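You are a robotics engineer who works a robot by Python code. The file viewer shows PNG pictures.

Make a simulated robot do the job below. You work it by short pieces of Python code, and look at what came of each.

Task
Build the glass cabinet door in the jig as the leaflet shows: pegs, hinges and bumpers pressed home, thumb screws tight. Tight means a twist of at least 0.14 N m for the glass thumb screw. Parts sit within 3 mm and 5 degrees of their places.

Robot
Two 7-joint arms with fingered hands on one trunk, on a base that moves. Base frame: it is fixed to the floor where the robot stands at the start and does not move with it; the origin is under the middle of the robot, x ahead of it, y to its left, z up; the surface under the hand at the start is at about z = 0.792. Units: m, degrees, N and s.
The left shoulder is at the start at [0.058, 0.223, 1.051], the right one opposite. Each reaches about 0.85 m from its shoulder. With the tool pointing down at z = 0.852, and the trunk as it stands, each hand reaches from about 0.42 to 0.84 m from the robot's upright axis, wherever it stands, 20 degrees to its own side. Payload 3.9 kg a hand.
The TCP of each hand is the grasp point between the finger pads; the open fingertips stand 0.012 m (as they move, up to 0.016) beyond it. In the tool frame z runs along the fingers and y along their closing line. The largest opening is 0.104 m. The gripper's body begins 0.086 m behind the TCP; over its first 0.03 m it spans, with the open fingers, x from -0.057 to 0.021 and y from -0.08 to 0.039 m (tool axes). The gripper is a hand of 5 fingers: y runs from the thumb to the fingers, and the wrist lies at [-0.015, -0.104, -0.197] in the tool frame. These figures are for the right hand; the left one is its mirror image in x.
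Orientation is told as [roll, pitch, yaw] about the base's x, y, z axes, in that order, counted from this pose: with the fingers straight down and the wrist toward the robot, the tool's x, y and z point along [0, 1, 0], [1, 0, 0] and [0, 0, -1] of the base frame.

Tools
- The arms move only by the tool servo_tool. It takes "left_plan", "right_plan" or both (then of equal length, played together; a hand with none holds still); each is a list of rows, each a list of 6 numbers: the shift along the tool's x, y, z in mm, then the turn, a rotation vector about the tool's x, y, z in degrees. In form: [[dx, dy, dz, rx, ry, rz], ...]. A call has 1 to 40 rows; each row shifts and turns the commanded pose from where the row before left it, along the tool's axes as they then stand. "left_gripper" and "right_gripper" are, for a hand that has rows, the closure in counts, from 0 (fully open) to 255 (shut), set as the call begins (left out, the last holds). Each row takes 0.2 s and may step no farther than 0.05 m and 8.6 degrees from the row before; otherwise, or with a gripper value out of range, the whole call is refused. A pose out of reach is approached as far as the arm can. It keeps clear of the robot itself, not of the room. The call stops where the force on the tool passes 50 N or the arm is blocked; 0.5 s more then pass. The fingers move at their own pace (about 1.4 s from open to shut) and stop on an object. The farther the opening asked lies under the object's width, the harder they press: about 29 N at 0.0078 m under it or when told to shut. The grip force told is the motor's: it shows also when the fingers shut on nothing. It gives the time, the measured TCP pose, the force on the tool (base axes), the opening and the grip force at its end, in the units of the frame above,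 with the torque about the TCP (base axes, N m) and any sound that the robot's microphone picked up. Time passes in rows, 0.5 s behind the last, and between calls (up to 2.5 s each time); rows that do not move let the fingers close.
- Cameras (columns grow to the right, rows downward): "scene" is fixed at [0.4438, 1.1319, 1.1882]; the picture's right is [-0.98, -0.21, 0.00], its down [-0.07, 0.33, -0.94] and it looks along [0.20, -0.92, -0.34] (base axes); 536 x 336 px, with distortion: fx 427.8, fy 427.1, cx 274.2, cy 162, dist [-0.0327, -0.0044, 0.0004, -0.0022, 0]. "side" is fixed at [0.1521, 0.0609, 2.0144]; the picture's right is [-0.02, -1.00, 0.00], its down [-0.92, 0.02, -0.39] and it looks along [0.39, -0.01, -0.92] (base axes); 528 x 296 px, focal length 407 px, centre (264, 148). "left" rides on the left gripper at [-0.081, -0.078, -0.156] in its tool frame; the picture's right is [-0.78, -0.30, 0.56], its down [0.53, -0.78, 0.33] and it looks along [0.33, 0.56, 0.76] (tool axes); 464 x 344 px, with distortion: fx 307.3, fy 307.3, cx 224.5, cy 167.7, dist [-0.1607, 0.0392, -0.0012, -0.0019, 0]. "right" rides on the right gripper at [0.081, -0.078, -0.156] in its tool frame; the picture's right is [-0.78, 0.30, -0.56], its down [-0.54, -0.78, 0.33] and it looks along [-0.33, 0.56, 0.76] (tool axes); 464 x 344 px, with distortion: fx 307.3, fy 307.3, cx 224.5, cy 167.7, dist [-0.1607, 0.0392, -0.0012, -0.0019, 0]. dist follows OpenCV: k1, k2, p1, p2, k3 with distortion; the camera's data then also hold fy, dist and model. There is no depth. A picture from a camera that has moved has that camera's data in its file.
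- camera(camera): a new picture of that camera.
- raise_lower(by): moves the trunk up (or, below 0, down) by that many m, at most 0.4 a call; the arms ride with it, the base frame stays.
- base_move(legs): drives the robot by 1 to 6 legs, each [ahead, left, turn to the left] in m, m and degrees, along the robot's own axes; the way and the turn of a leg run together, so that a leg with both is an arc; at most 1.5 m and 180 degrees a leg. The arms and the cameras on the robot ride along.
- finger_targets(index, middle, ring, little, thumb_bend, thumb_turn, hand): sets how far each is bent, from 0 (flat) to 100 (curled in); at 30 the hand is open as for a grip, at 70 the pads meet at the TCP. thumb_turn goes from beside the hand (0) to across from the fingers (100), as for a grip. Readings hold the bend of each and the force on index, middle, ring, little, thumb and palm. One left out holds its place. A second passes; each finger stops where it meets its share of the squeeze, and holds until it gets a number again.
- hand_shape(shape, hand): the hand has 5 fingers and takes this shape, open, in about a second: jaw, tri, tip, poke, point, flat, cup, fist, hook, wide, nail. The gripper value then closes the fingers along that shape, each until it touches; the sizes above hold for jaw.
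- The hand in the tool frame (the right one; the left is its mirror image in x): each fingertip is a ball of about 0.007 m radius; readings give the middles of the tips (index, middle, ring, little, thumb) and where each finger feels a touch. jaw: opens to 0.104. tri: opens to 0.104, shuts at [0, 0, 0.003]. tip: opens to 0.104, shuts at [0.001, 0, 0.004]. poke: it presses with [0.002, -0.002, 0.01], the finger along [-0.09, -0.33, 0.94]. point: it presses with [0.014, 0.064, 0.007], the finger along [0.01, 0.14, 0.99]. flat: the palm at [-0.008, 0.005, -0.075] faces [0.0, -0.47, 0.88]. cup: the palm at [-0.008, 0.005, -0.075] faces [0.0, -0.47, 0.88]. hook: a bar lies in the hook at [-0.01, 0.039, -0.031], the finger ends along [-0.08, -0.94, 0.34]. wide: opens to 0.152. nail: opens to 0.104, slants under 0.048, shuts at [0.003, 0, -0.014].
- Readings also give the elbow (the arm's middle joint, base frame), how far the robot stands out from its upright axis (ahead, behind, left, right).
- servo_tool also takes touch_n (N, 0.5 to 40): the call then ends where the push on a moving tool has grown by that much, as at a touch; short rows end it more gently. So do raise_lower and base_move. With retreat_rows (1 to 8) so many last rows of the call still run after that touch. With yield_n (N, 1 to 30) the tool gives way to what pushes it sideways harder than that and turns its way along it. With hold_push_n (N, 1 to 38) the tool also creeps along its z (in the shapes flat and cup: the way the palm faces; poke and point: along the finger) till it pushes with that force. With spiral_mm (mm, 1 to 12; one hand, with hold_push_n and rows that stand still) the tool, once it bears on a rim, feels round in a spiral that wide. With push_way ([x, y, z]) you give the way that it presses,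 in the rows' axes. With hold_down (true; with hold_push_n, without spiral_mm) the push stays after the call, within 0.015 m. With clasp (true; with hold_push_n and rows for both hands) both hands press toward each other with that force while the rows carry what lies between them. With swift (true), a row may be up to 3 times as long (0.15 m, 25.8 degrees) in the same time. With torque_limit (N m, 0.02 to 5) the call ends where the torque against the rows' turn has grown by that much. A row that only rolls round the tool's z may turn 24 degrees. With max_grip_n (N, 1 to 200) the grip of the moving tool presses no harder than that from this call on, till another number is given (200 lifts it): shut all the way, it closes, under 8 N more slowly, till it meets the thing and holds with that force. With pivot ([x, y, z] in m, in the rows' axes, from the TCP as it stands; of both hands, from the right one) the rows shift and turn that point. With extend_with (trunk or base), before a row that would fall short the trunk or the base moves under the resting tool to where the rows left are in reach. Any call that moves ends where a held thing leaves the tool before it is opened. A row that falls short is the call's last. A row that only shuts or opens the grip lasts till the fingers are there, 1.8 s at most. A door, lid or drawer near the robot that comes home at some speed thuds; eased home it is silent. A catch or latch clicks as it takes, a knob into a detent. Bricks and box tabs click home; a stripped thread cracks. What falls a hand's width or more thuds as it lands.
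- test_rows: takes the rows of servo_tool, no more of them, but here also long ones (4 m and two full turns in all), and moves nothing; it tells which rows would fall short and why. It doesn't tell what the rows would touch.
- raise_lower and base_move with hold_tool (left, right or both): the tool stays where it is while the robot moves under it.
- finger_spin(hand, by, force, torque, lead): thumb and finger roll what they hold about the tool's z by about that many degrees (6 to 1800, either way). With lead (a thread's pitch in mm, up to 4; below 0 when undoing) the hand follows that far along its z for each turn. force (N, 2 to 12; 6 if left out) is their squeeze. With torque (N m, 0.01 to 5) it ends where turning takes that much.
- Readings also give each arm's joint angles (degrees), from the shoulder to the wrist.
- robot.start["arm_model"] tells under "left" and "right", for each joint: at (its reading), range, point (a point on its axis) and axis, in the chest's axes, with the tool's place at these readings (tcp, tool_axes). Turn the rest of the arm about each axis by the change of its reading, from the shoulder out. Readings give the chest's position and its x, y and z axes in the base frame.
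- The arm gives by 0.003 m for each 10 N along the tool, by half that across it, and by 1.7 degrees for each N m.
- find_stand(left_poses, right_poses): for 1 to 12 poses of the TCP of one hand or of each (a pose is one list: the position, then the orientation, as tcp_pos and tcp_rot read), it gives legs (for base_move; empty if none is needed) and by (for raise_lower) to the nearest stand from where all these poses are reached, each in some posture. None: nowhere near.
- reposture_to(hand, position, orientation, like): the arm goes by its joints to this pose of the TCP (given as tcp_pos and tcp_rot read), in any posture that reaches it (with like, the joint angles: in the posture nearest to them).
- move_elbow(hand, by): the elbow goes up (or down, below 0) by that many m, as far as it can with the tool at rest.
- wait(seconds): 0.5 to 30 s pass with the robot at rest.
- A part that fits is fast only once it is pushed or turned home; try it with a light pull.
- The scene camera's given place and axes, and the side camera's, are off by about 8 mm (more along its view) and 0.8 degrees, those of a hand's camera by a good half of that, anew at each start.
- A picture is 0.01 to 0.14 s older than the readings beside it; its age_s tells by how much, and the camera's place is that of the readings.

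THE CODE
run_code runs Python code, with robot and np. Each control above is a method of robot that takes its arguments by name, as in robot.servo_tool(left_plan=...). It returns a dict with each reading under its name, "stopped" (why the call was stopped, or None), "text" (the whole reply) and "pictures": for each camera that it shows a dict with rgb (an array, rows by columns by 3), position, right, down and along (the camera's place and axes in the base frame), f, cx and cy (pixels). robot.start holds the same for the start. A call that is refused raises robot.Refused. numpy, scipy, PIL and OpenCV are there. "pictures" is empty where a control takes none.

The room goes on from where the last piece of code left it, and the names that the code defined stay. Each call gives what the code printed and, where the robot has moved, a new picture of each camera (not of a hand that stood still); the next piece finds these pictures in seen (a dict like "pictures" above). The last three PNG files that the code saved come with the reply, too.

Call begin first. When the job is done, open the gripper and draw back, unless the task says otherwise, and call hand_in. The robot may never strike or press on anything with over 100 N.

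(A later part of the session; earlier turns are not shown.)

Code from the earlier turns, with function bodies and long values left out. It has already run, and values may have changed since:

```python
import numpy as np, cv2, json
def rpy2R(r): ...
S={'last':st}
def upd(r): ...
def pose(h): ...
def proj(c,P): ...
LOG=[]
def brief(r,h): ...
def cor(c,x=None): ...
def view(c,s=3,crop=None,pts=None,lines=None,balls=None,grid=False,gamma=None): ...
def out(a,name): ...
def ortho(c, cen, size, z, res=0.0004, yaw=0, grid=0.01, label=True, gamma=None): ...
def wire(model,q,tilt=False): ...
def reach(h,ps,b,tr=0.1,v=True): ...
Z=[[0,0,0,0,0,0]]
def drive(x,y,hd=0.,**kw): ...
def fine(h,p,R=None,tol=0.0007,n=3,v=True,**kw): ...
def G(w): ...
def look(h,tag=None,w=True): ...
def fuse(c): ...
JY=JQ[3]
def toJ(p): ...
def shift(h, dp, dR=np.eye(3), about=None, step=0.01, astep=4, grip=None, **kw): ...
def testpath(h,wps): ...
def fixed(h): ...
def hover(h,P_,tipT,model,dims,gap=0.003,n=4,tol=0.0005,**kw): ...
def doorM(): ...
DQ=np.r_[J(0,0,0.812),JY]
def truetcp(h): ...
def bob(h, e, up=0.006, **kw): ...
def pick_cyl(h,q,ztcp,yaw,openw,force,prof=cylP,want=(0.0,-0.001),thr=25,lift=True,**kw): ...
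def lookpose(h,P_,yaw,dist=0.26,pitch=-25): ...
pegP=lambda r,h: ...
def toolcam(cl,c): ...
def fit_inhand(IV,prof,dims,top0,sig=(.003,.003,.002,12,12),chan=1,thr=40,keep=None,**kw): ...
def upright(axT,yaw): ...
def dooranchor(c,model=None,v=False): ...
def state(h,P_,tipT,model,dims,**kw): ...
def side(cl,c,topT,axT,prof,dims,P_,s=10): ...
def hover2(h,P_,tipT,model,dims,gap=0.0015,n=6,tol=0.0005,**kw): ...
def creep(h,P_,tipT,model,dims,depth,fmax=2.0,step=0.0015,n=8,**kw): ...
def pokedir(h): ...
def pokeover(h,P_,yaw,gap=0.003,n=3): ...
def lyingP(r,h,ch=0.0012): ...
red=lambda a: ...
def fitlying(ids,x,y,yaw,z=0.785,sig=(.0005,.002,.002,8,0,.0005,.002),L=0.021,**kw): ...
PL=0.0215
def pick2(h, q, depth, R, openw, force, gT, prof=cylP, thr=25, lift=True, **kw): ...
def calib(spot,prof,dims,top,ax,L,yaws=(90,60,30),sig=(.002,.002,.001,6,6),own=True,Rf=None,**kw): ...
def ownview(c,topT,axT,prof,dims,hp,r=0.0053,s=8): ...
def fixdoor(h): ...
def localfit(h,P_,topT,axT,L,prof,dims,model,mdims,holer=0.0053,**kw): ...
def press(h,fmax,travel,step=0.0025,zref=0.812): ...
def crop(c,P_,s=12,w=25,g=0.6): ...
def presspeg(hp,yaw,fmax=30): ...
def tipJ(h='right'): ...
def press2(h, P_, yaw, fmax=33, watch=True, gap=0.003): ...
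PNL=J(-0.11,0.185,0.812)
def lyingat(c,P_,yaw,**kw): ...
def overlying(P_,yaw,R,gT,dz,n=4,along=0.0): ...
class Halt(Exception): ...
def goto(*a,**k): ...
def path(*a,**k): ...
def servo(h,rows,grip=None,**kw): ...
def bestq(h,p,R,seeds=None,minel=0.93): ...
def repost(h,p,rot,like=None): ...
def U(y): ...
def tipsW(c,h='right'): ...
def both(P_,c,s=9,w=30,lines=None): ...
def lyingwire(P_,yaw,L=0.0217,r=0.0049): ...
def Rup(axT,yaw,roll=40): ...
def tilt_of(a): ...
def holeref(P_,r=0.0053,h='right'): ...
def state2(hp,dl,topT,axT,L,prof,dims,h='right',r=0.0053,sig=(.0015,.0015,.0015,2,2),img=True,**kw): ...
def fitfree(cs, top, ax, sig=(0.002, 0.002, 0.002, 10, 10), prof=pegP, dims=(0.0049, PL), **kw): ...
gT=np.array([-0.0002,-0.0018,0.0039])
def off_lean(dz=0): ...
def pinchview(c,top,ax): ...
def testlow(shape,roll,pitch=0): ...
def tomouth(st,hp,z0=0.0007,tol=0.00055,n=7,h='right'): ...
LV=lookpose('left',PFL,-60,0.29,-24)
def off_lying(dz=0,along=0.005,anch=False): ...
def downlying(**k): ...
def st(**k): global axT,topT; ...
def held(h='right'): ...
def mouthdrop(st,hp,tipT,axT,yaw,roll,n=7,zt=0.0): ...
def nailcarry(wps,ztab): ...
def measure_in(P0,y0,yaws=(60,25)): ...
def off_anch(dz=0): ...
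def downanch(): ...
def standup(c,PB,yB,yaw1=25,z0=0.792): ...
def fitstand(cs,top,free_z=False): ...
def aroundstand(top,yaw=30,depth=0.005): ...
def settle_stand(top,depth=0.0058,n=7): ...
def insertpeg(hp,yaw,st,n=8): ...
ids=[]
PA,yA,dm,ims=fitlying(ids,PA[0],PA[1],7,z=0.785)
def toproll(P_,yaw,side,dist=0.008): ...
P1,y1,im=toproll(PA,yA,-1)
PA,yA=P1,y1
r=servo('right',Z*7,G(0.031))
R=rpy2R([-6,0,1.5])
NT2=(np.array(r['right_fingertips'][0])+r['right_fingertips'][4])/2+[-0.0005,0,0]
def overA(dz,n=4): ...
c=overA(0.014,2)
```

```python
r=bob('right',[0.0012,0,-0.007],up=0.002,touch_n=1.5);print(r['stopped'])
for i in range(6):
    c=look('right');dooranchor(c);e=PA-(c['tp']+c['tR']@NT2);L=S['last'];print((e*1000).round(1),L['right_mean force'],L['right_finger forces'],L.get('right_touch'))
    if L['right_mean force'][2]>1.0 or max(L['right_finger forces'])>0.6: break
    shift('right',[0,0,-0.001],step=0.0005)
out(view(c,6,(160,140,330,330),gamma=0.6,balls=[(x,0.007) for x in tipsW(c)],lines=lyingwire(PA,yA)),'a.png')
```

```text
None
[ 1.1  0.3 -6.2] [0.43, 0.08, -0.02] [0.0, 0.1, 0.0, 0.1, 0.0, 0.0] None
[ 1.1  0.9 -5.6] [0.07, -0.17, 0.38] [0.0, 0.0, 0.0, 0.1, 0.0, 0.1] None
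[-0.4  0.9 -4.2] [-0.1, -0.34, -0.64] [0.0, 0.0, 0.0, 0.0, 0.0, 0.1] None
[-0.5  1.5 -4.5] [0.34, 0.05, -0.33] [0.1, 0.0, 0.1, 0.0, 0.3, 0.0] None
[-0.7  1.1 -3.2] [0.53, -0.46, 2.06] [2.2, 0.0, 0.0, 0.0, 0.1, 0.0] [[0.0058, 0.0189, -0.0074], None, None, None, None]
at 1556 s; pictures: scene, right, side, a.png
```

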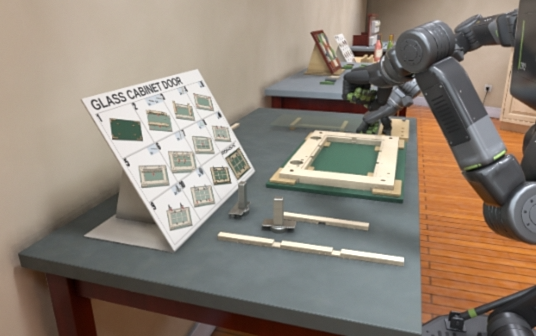

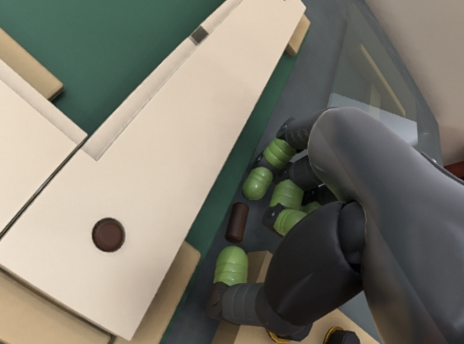

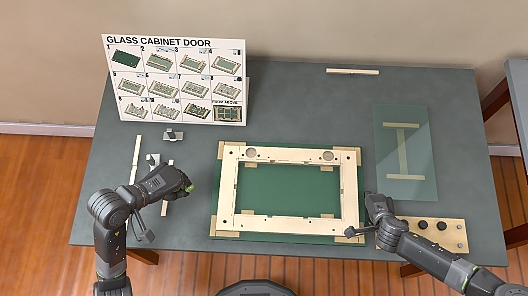

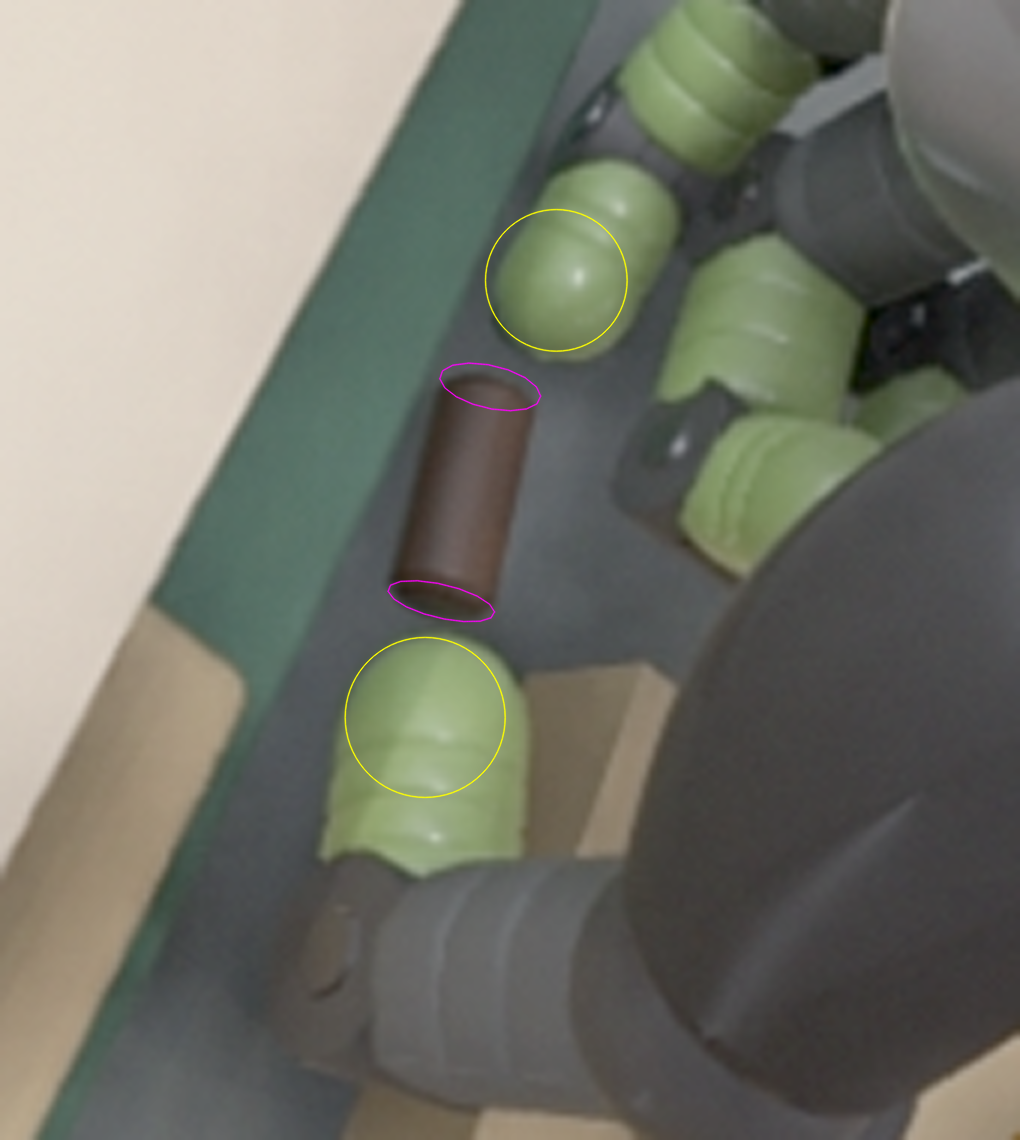

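```python
r=bob('right',[0,0.0014,0.0005],up=0.002)
c=look('right');dooranchor(c);print((PA-(c['tp']+c['tR']@NT2))*1000)
Rl=rpy2R([0,0,-18]);PS=np.array([0.535,-0.03,0.797]);p,R=pose('right')
nailcarry([(np.r_[p[:2],0.825],R),(np.array([0.50,-0.12,0.825]),rpy2R([0,0,-8])),(np.array([PS[0],PS[1],0.81]),Rl),(np.array([PS[0],PS[1],0.791]),Rl)],0.792)
c=look('right');out(view(c,2),'a.png');print(S['last']['right_joint angles'])
```

```text
[-0.7582 -0.6452 -3.576 ]
[-0.8, -0.6, 3.0] [3.1, 0.0, 0.0, 0.0, 0.1, 0.1]
[0.3, -0.2, 4.8] [10.5, 0.1, 0.0, 0.0, 6.1, 0.0] 0.018
[5.0, 0.0, 0.0, 0.0, 5.0, 0.0] [[0.003, 0.0111, -0.0143], None, None, None, [0.0027, -0.0108, -0.0149]]
right pos [0.536, -0.0285, 0.7858] rot [0.0, 0.2, -17.8] F [0.0, 0.9, 0.7] T [0.02, 0.01, -0.01] w 0.0168 gf 5.1 ff [4.7, 0.1, 0.1, 0.0, 4.7, 0.0] stopped None {}
[76.7, 35.5, -96.0, 109.1, 34.9, -84.2, 99.1]
at 1570 s; pictures: scene, right, side, a.png
```

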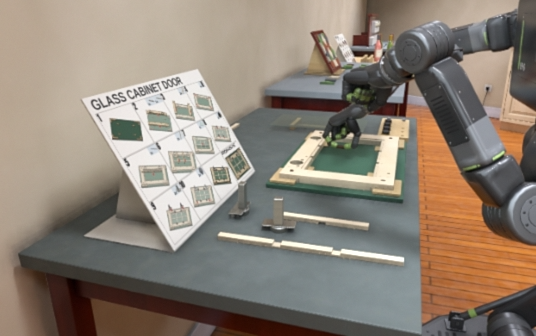

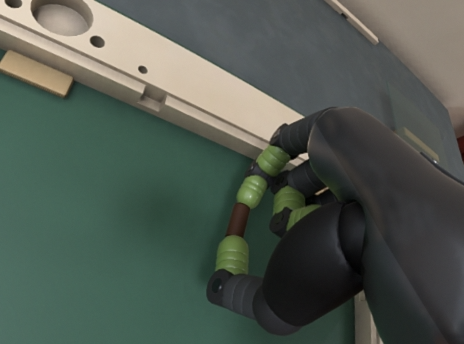

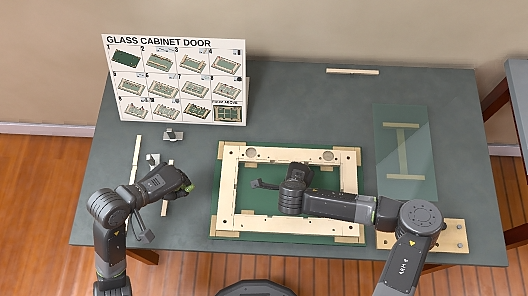

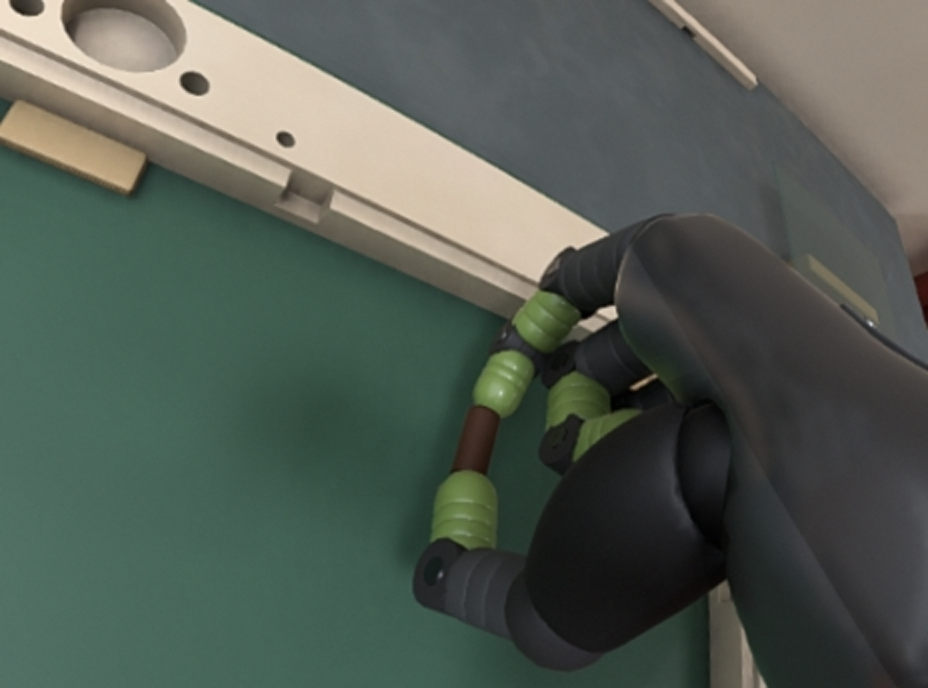

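```python
print(S['last']['right_finger forces'])
shift('right',[0,0,-0.024],step=0.006);r=shift('right',[0,0,0.7845-pose('right')[0][2]],step=0.0015,touch_n=1.2);brief(r,'right')
if pose('right')[0][2]>0.789: raise Halt('not down')
servo('right',Z*3,G(0.033));shift('right',[0,0,0.045],step=0.008)
upd(robot.hand_shape(shape='tip',hand='right'));servo('right',Z*7,G(0.019))
drive(0.06,0.2)
PB,yB,ims=measure_in(PS,168,yaws=(25,60))
out(np.hstack(ims),'a.png');print(S['last']['right_joint angles'])
```

```text
[2.1, 0.0, 0.0, 0.0, 2.1, 0.0]
right pos [0.5368, -0.0295, 0.7858] rot [0.0, 0.2, -17.8] F [0.8, 0.1, 0.2] T [0.03, 0.0, -0.05] w 0.0182 gf 0.0 ff [1.8, 0.0, 0.1, 0.0, 1.9, 0.0] stopped stopped in row 6 (right hand): the force on the tool changed by as much as was asked; the commanded pose now lies on the row's line, as far along as the tool got {}
base [0.0589 0.2025 0.2   ] None {}
cyl [-0.0001 -0.0029 -0.0005  2.5984  0.      0.0044  0.0205] [52, 53]
[ 0.5361 -0.0273  0.7969] 165.40161168303126 [0.0044 0.0205] [ 0.0185 -0.0082  0.7969]
[82.1, 58.9, -92.5, 79.0, 116.2, -50.6, -52.9]
at 1587 s; pictures: scene, right, left, side, a.png
```

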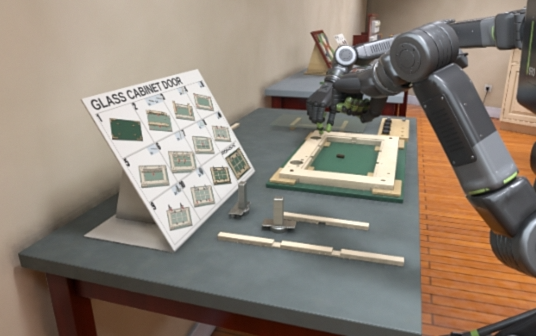

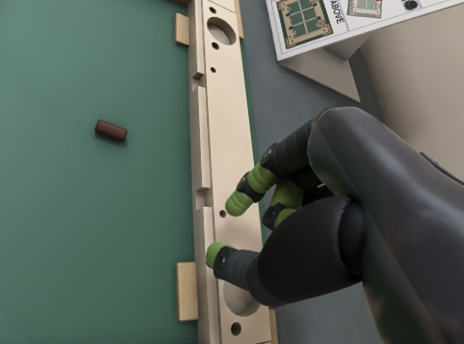

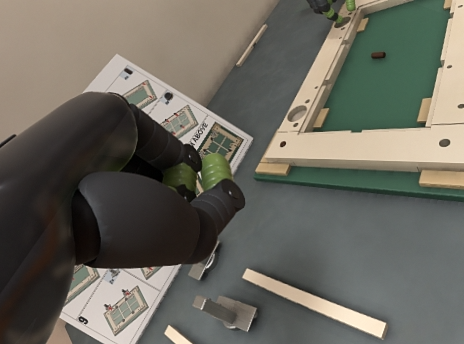

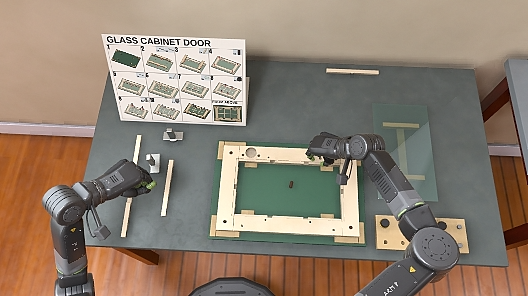

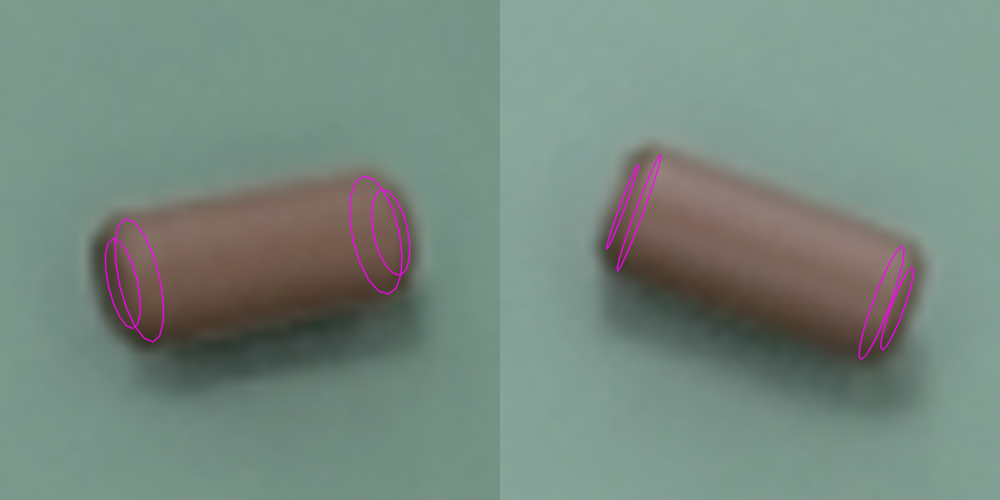

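```python
LS=lookpose('left',PB,-78,0.29,-24)
psi=yB-90;Rg=rpy2R([-50,0,psi]);g=PB+U(yB)*0.0045
path('right',[(g+[0,0,0.06]-R@gT,R) for R in(rpy2R([-15,0,65]),Rg)]+[(g+[0,0,0.018]-Rg@gT,Rg)],astep=5,step=0.012)
goto('left',LS[0]+[0,0.08,0.06],LS[1],v=False);goto('left',LS[0],LS[1]);cl=fixdoor('left')
c,e=downanch()
if max(S['last']['right_finger forces'])<0.8: shift('right',[0,0,-0.0006],step=0.0006);c,e=off_anch(0)
out(both(g,c,s=8,w=40,lines=lyingwire(PB,yB)),'a.png')
```

```text
right pos [0.528, -0.0234, 0.818] rot [-50.0, 0.1, 75.4] F [0.2, -0.5, -0.2] T [0.01, -0.01, 0.0] w 0.0193 gf 0.1 ff [0.0, 0.0, 0.0, 0.0, 0.0, 0.1] stopped None {}
left pos [0.6015, 0.1008, 0.8682] rot [-0.1, -23.8, -78.2] F [0.7, -1.2, 0.5] T [0.01, 0.01, -0.01] w 0.0002 gf 0.0 ff [0.1, 0.1, 0.0, 0.0, 0.1, 0.0] stopped None {}
  off [  1.4   0.1 -13.6] [-0.18, -0.04, -0.17] [0.1, 0.0, 0.0, 0.1, 0.1, 0.0] 0.0193
  off [ 0.7 -1.   0.7] [0.1, -0.14, -0.29] [0.1, 0.0, 0.1, 0.1, 0.0, 0.0] 0.0193
  off [-1.5 -0.9  0.4] [0.64, -0.34, 0.12] [0.0, 0.0, 0.1, 0.0, 0.0, 0.1] 0.0193
  off [-1.1 -0.8 -4.4] [0.28, 0.37, -0.23] [0.0, 0.0, 0.1, 0.0, 0.1, 0.0] 0.0193
  off [-0.2  0.2 -3.6] [0.29, 0.09, 0.09] [0.0, 0.0, 0.1, 0.0, 0.0, 0.1] 0.0193
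  off [ 0.5  0.9 -2.8] [-0.05, 0.07, 0.65] [0.2, 0.0, 0.0, 0.0, 0.5, 0.0] 0.0197
  off [ 0.1 -0.1 -2.7] [-0.07, -0.22, 1.55] [0.8, 0.1, 0.1, 0.0, 0.7, 0.0] 0.0171
at 1606 s; pictures: scene, right, left, side, a.png
```

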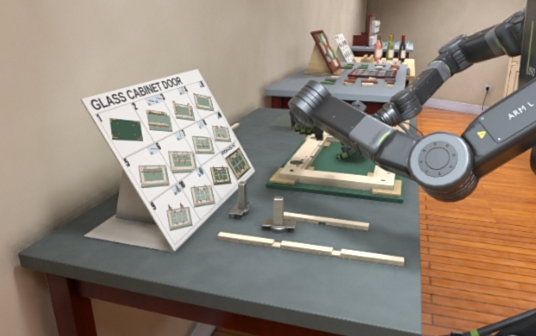

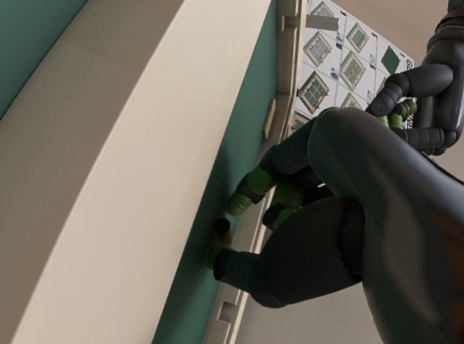

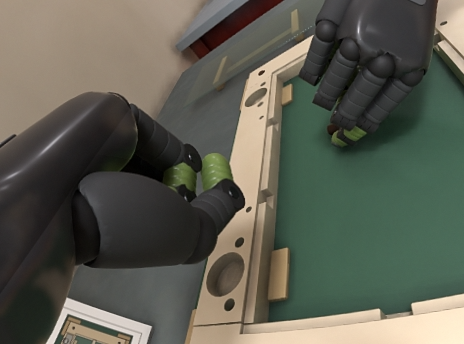

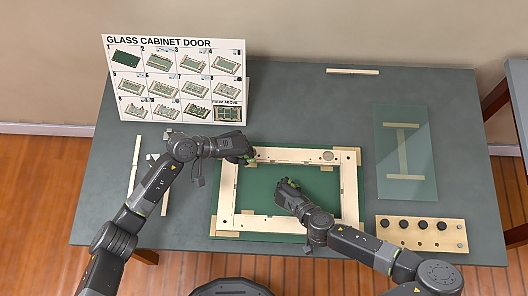

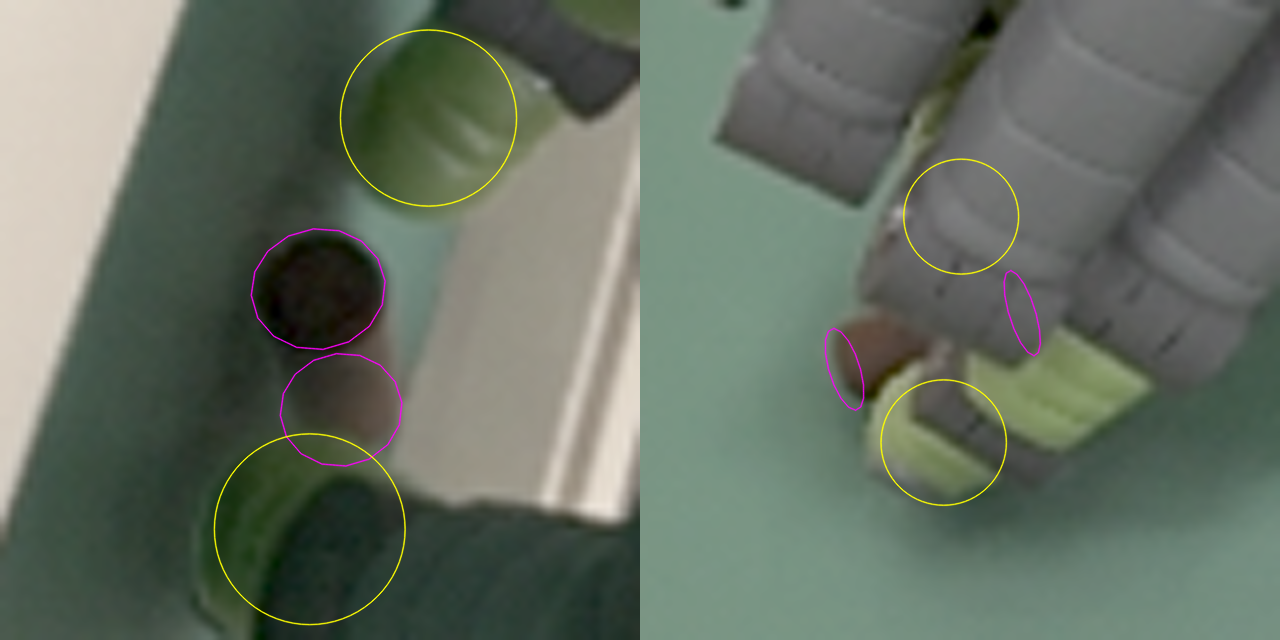

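```python
top,log=standup(c,PB,yB,yaw1=15)
c=look('right');cl=fixed('left')
if log: out(np.vstack(log),'a.png')
out(np.hstack([crop(c,PB,s=6,w=45),crop(cl,PB,s=6,w=45)]),'b.png')
```

```text
[5.6, 0.1, 0.0, 0.0, 2.6, 0.1] 0.005
[1.9, 0.0, 0.0, 0.0, 2.0, 0.0] 0.0036 1611.6
  foot over plate 5.6 mm tilt 1.0 [-0.8, 0.1, -0.2] [1.9, 0.0, 0.0, 0.0, 2.0, 0.0]
  foot over plate 0.2 mm tilt 1.0 [0.0, -0.2, 0.2] [1.8, 0.0, 0.1, 0.0, 2.0, 0.2]
1614.2
at 1615 s; pictures: scene, right, side, a.png, b.png
```

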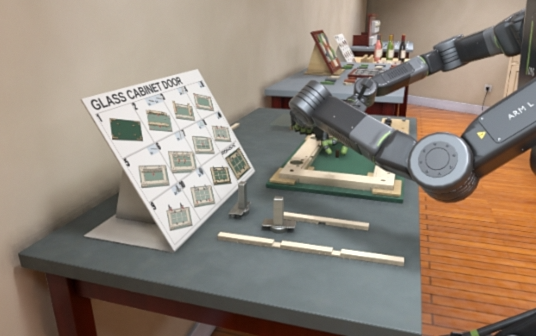

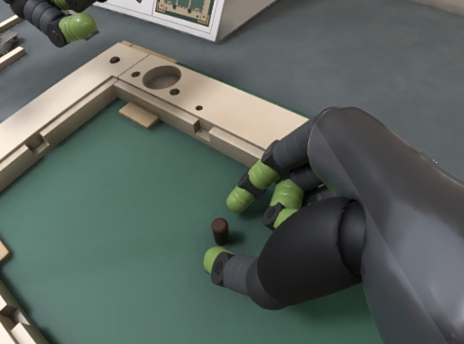

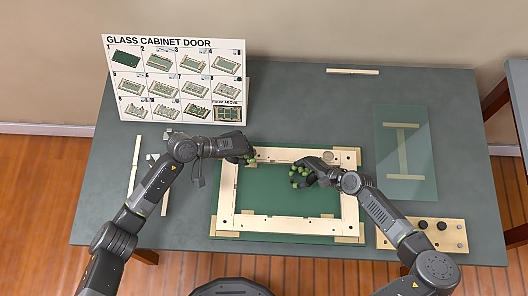

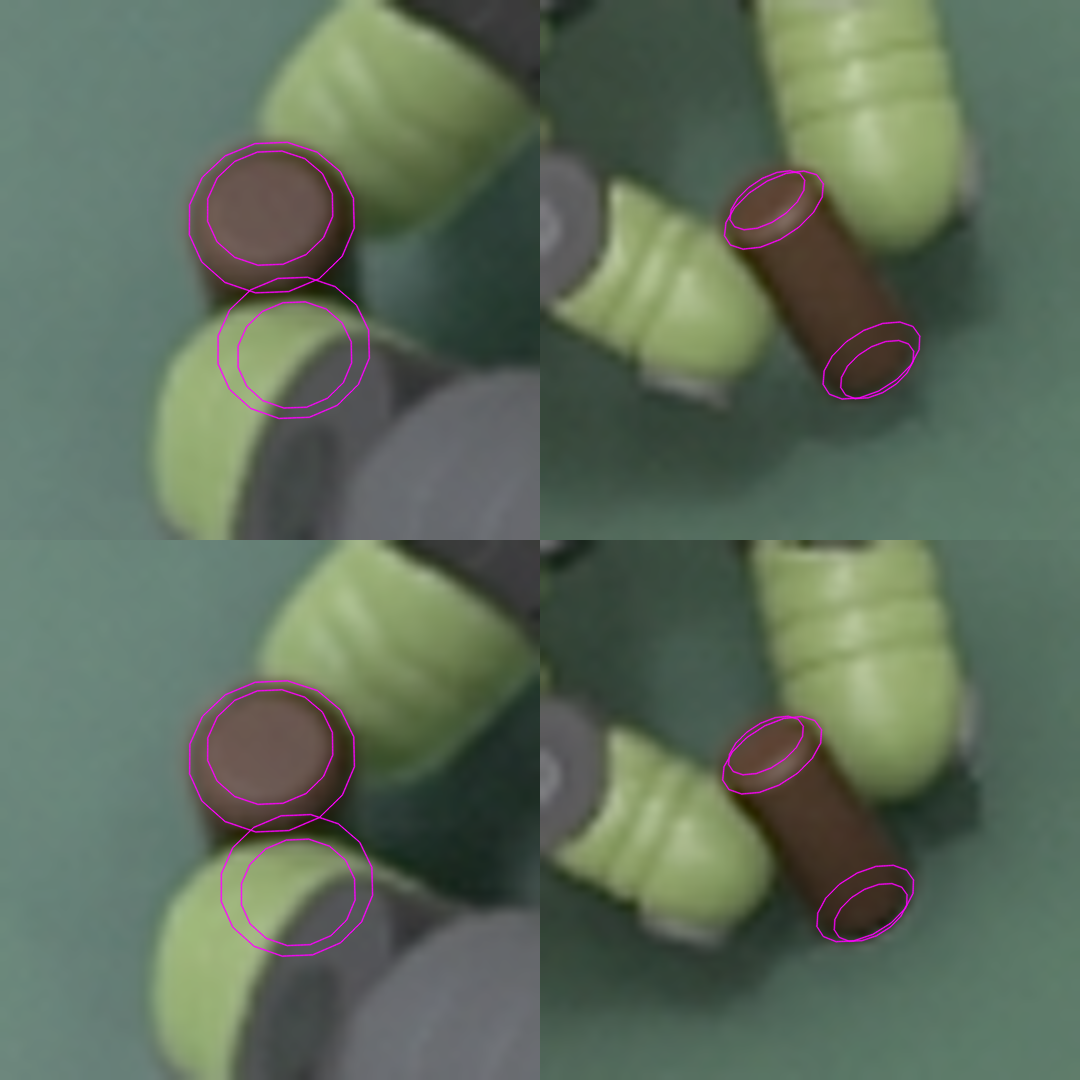

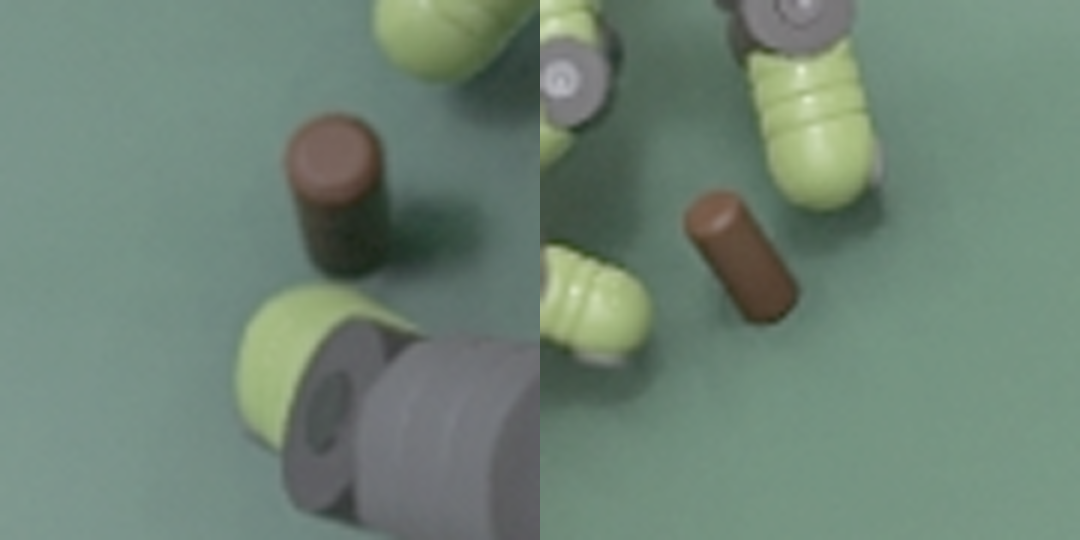

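```python
dooranchor(c);dooranchor(cl);top,ims=fitstand([c,cl],top*[1,1,0]+[0,0,0.792+PL],True);print(top)
shift('right',[0,0,0.035],step=0.005)
LN=lookpose('left',PNL,-72,0.29,-24);print(LN[0])
for b in([0.06,0.2,0],[0.0,0.2,0],[-0.02,0.12,0],[-0.04,0.2,0]):
    print(b,reach('right',[[*PNL[:2],0.83,0,0,y_] for y_ in(15,30)]+[[*top,0,0,30],[*PNL[:2],0.82,5,-19,30]],b,v=False),reach('left',[[*LN[0],0,-24,-72]],b,v=False))
```

```text
[ 0.5456 -0.0297  0.8137]
[0.4719 0.3059 0.8845]
[0.06, 0.2, 0] [16. 17. 38. 13.] [30.]
[0.0, 0.2, 0] [27. 27. 52. 22.] [43.]
[-0.02, 0.12, 0] [38. 39. 56. 32.] [52.]
[-0.04, 0.2, 0] [34. 35. 63. 30.] [53.]
at 1617 s; pictures: scene, right, side
```

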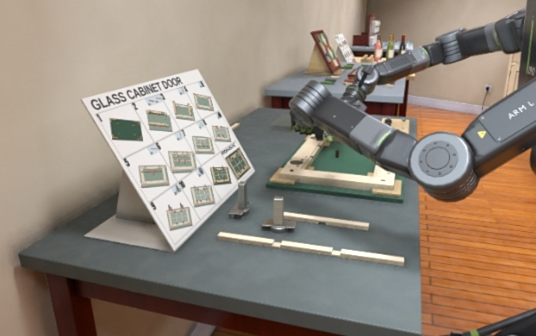

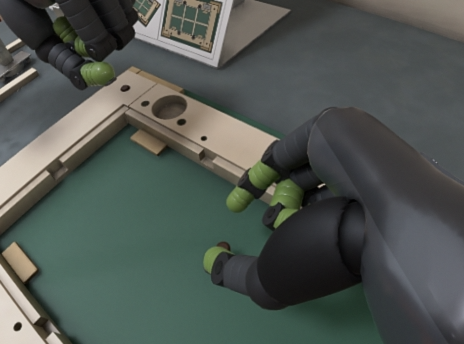

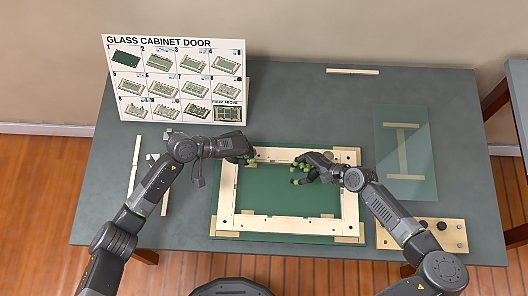

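```python
goto('right',[0.56,0.0,0.89],[0,0,25],v=False);goto('left',[0.58,0.30,0.94],[0,-24,-72],v=False)
drive(-0.01,0.13)
goto('left',LN[0],LN[1]);cl=fixdoor('left')
c,t=aroundstand(top,yaw=25,depth=0.0058)
c,t=settle_stand(top,n=4)
out(pinchview(c,t,np.array([0,0,-1.])),'a.png')
```

```text
base [-0.0086  0.1252 -0.2   ] None {}
left pos [0.4718, 0.3076, 0.8851] rot [-0.2, -23.8, -71.8] F [-0.7, 0.1, -0.1] T [-0.02, 0.0, -0.04] w 0.0002 gf 0.0 ff [0.0, 0.0, 0.0, 0.0, 0.0, 0.0] stopped None {}
  off (tool) [-0.6 -0.6 18. ] peg d [0.2 0.4 0. ]
  off (tool) [-0.7  0.8  0.5] peg d [ 0.4  0.5 -0. ]
  off (tool) [0.4 0.4 0.7] peg d [ 0. -0.  0.]
  off (tool) [0.3 0.4 0.7]
  off (tool) [ 0.4 -0.4  0.2]
  off (tool) [ 0.  -0.1 -0.2]
at 1636 s; pictures: scene, right, left, side, a.png
```

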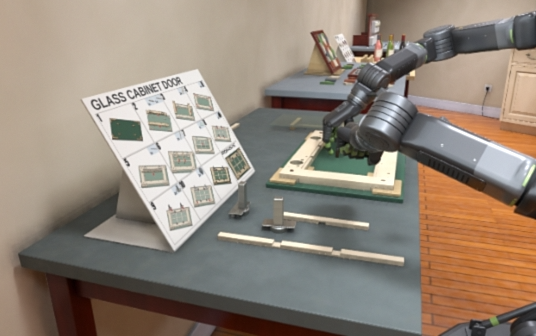

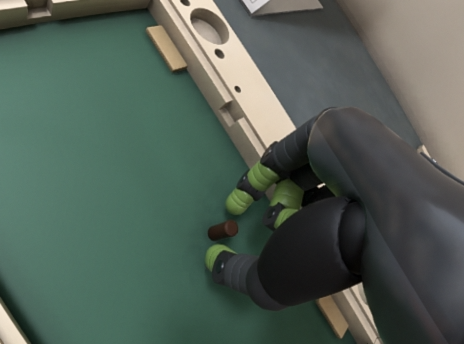

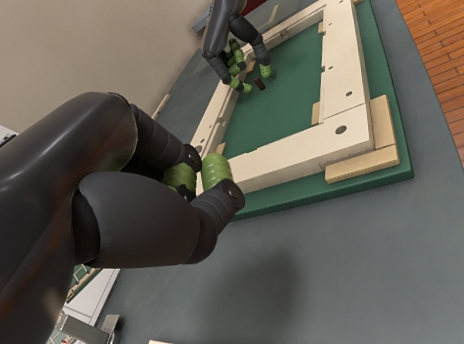

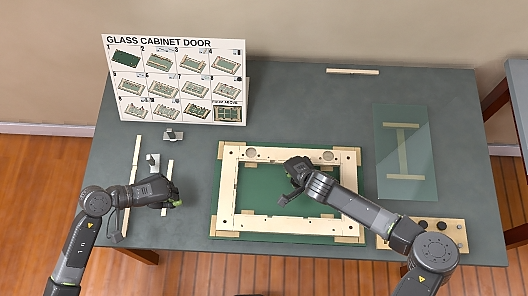

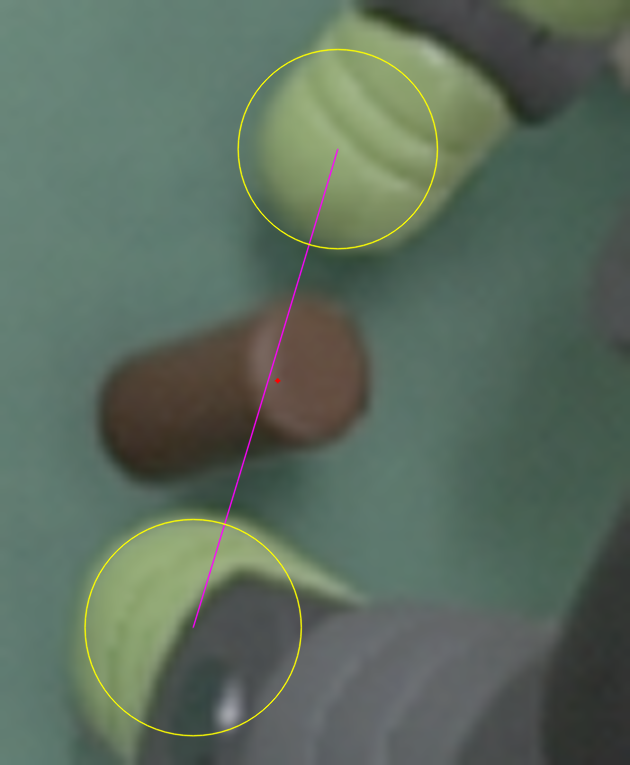

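```python
topT=np.array([0.0006,-0.0012,-0.002]);axT=np.array([0.004,-0.045,0.999]);tipT=topT+axT*PL;Rr=upright(axT,18)
wps=[(pose('right')[0]+[0,0,0.04],pose('right')[1]),(PNL+[0.01,-0.022,0.014]-Rr@tipT,Rr)]
print(testpath('right',wps)[:30])
r=servo('right',Z*7,255,max_grip_n=6);print(r['right_finger forces'],r['right_fingertips'][0],r['right_fingertips'][4],r.get('right_touch'))
r=shift('right',[0,0,0.006],step=0.002)
if not held(): raise Halt('no hold')
path('right',wps,step=0.02,v=False)
hp,dl=holeref(PNL)
c=look('right');dooranchor(c);cl=fixed('left');dooranchor(cl);cl['position']=cl['position']+dl
top,ax,ims=fitfree([c,cl],c['tp']+c['tR']@topT,c['tR']@axT,sig=(.002,.002,.002,4,4),pv=1e-6,thr=20)
topT,axT=c['tR'].T@(top-c['tp']),c['tR'].T@ax;print(topT,axT,S['last']['right_finger forces'])
out(np.hstack(ims),'a.png');out(np.hstack([view(x,2,lines=wire(doorM,DQ)) for x in(c,cl)]),'b.png')
```

```text
every row is in reach
right fi
[5.2, 0.0, 0.1, 0.0, 5.3, 0.0] [0.0013, 0.0104, 0.0037] [0.0001, -0.0104, 0.0036] [[0.0008, 0.006, 0.0037], None, None, None, [0.0008, -0.0034, 0.0029]]
  hole [-110.3  185.1  812. ] other-cam shift [ 0.1 -0.1  0. ]
cyl [ 0.0017  0.0007  0.0007 -0.2534  1.6785  0.0049  0.0215] [38, 42]
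[ 0.0007  0.0007 -0.0026] [ 0.0088 -0.0742  0.9972] [5.3, 0.1, 0.1, 0.1, 5.4, 0.0]
at 1644 s; pictures: scene, right, side, a.png, b.png
```

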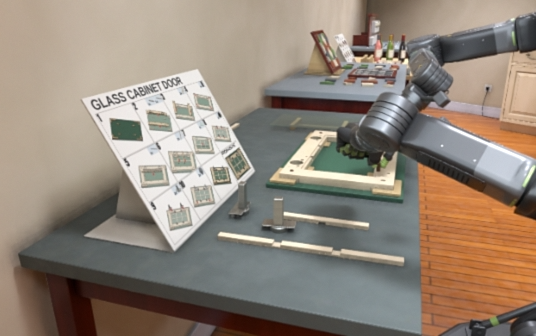

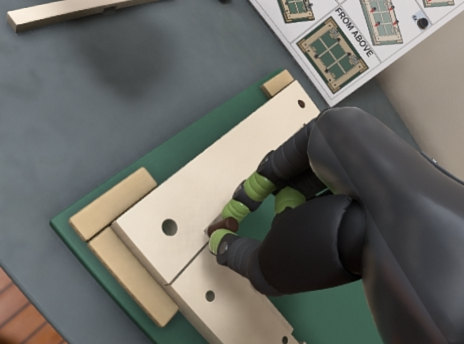

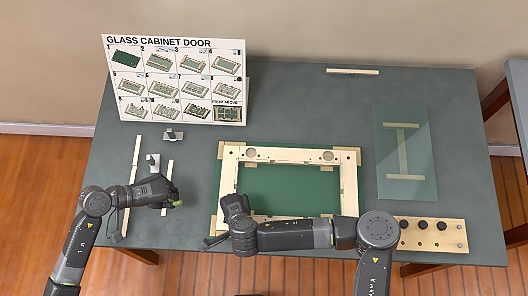

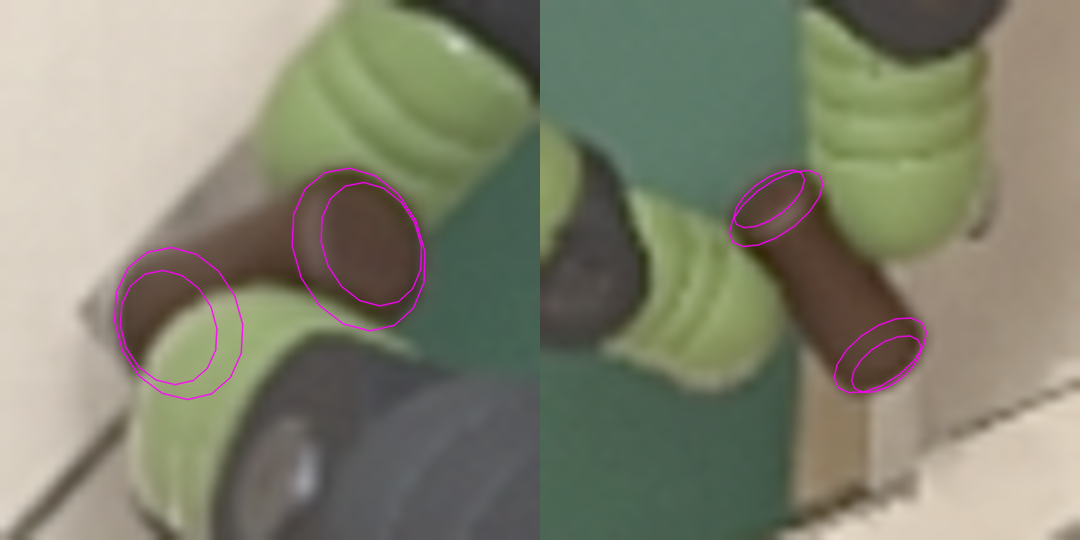

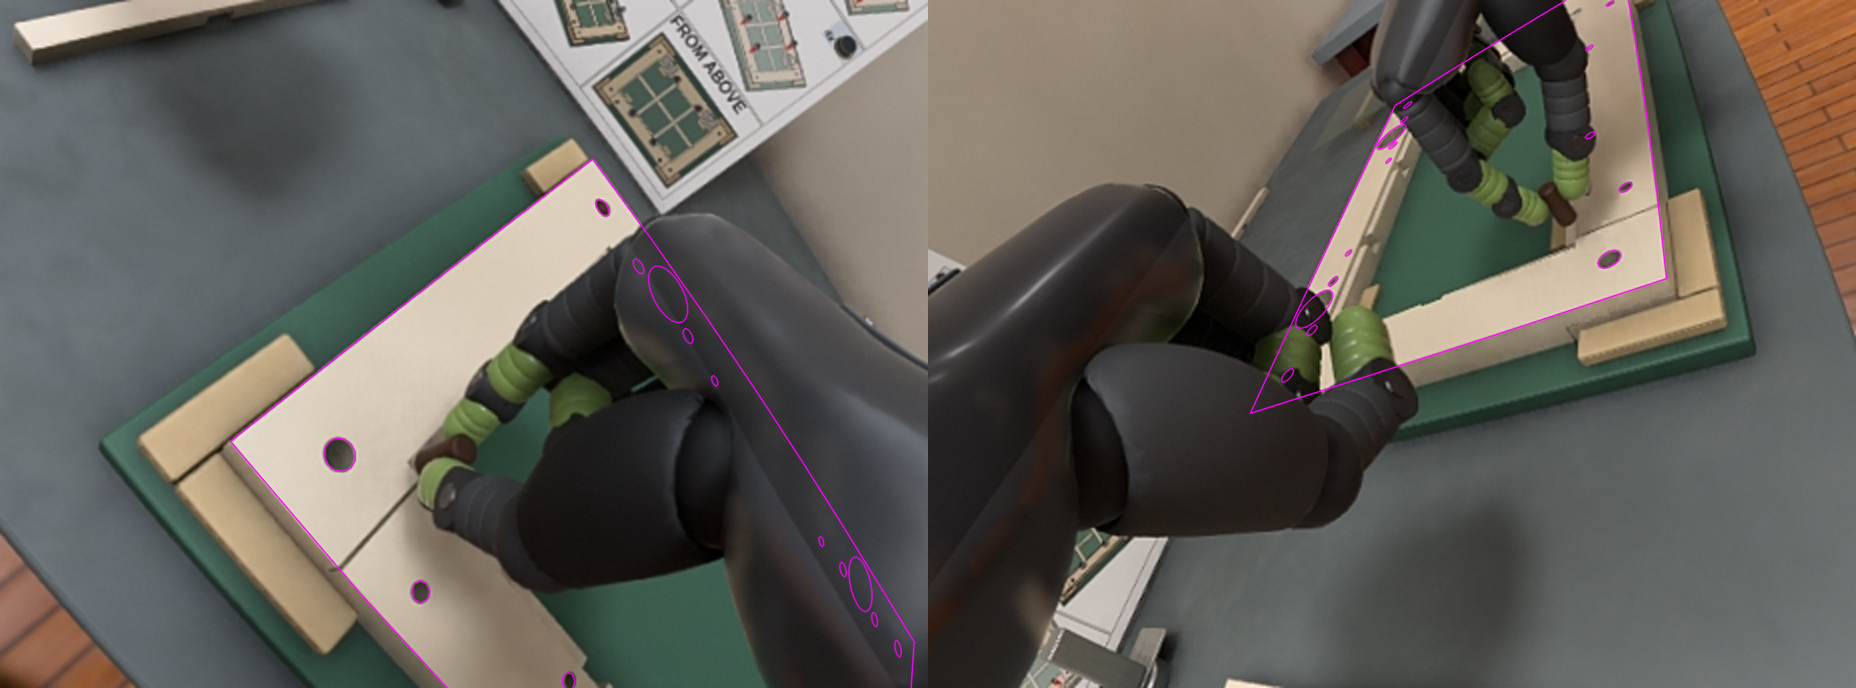

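```python
tip=top+ax*PL;p,R=pose('right');shift('right',hp+[0,0,0.007]-tip,dR=upright(axT,18)@R.T,about=tip,step=0.006)
ok,im=insertpeg(hp,18,st);print(ok,S['last']['right_finger forces'])
out(im,'a.png')
```

```text
tip-hole [-0.7 -1.6  7.6] (own [-1.  -1.3  7.7] ) tilt [-0.4 -0.7] F [-0.3, 0.19, 0.2]
  tip-hole [ 0.3 -0.3  0.8] (own [ 0.4 -0.2  0.4] ) tilt [-0.3 -0.6] F [0.08, -0.38, -0.16]
   down: None [0.3, 0.3, 0.2]
  tip-hole [ 0.4 -1.  -4.6] (own [ 0.3 -0.3 -5. ] ) tilt [-0.3 -1.1] F [-0.15, 0.35, 0.48]
True [5.5, 0.0, 0.1, 0.1, 5.3, 0.1]
at 1650 s; pictures: scene, right, side, a.png
```

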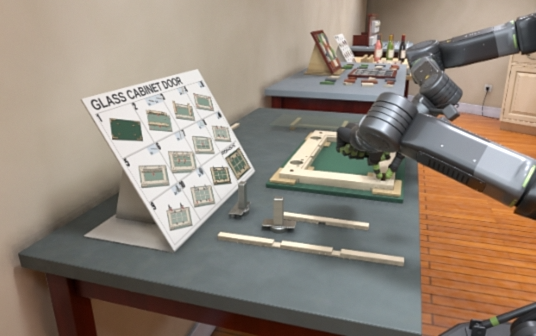

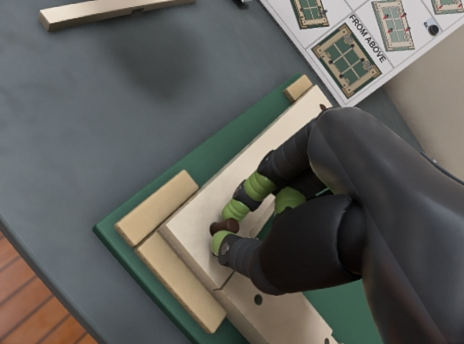

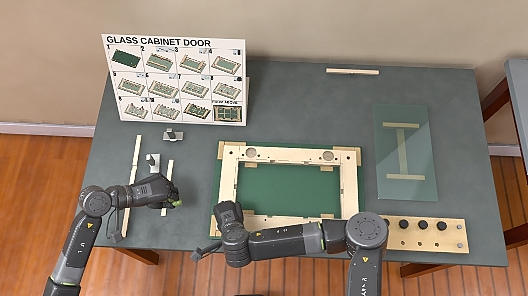

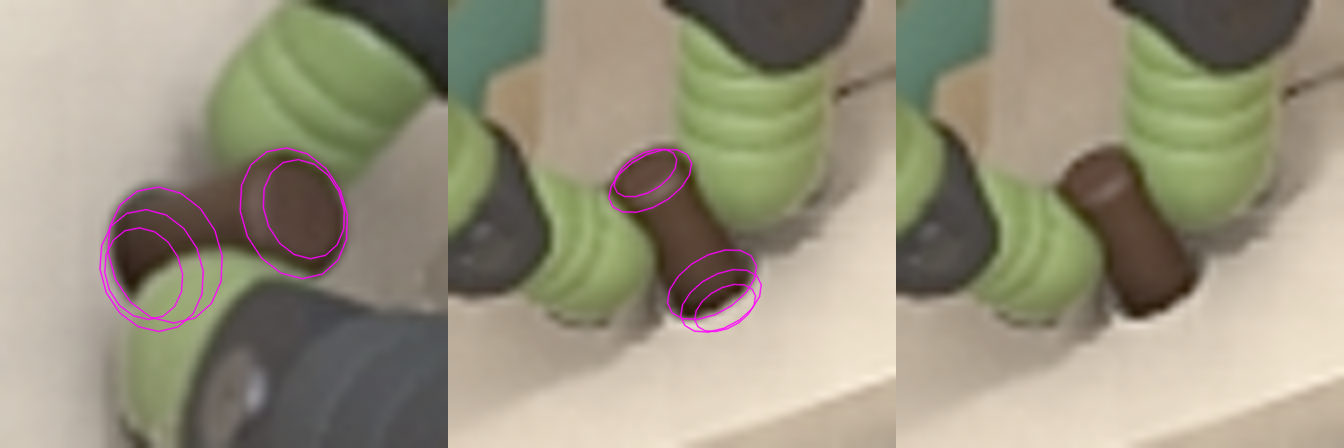

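```python
a=presspeg(hp,18)
c=look('right');dooranchor(c);cl=fixdoor('left')
def pegheight(cl,hp,c): 
    out(np.hstack([view(cl,12,tuple(np.r_[proj(cor(cl),hp).astype(int)-25,proj(cor(cl),hp).astype(int)+25]),gamma=0.7,pts=[hp+[0,0,z] for z in(0,0.005,0.01,0.015)]),crop(c,hp)]),'a.png')
pegheight(cl,hp,c)
```

```text
at 1657 s; pictures: scene, right, side, a.png
```

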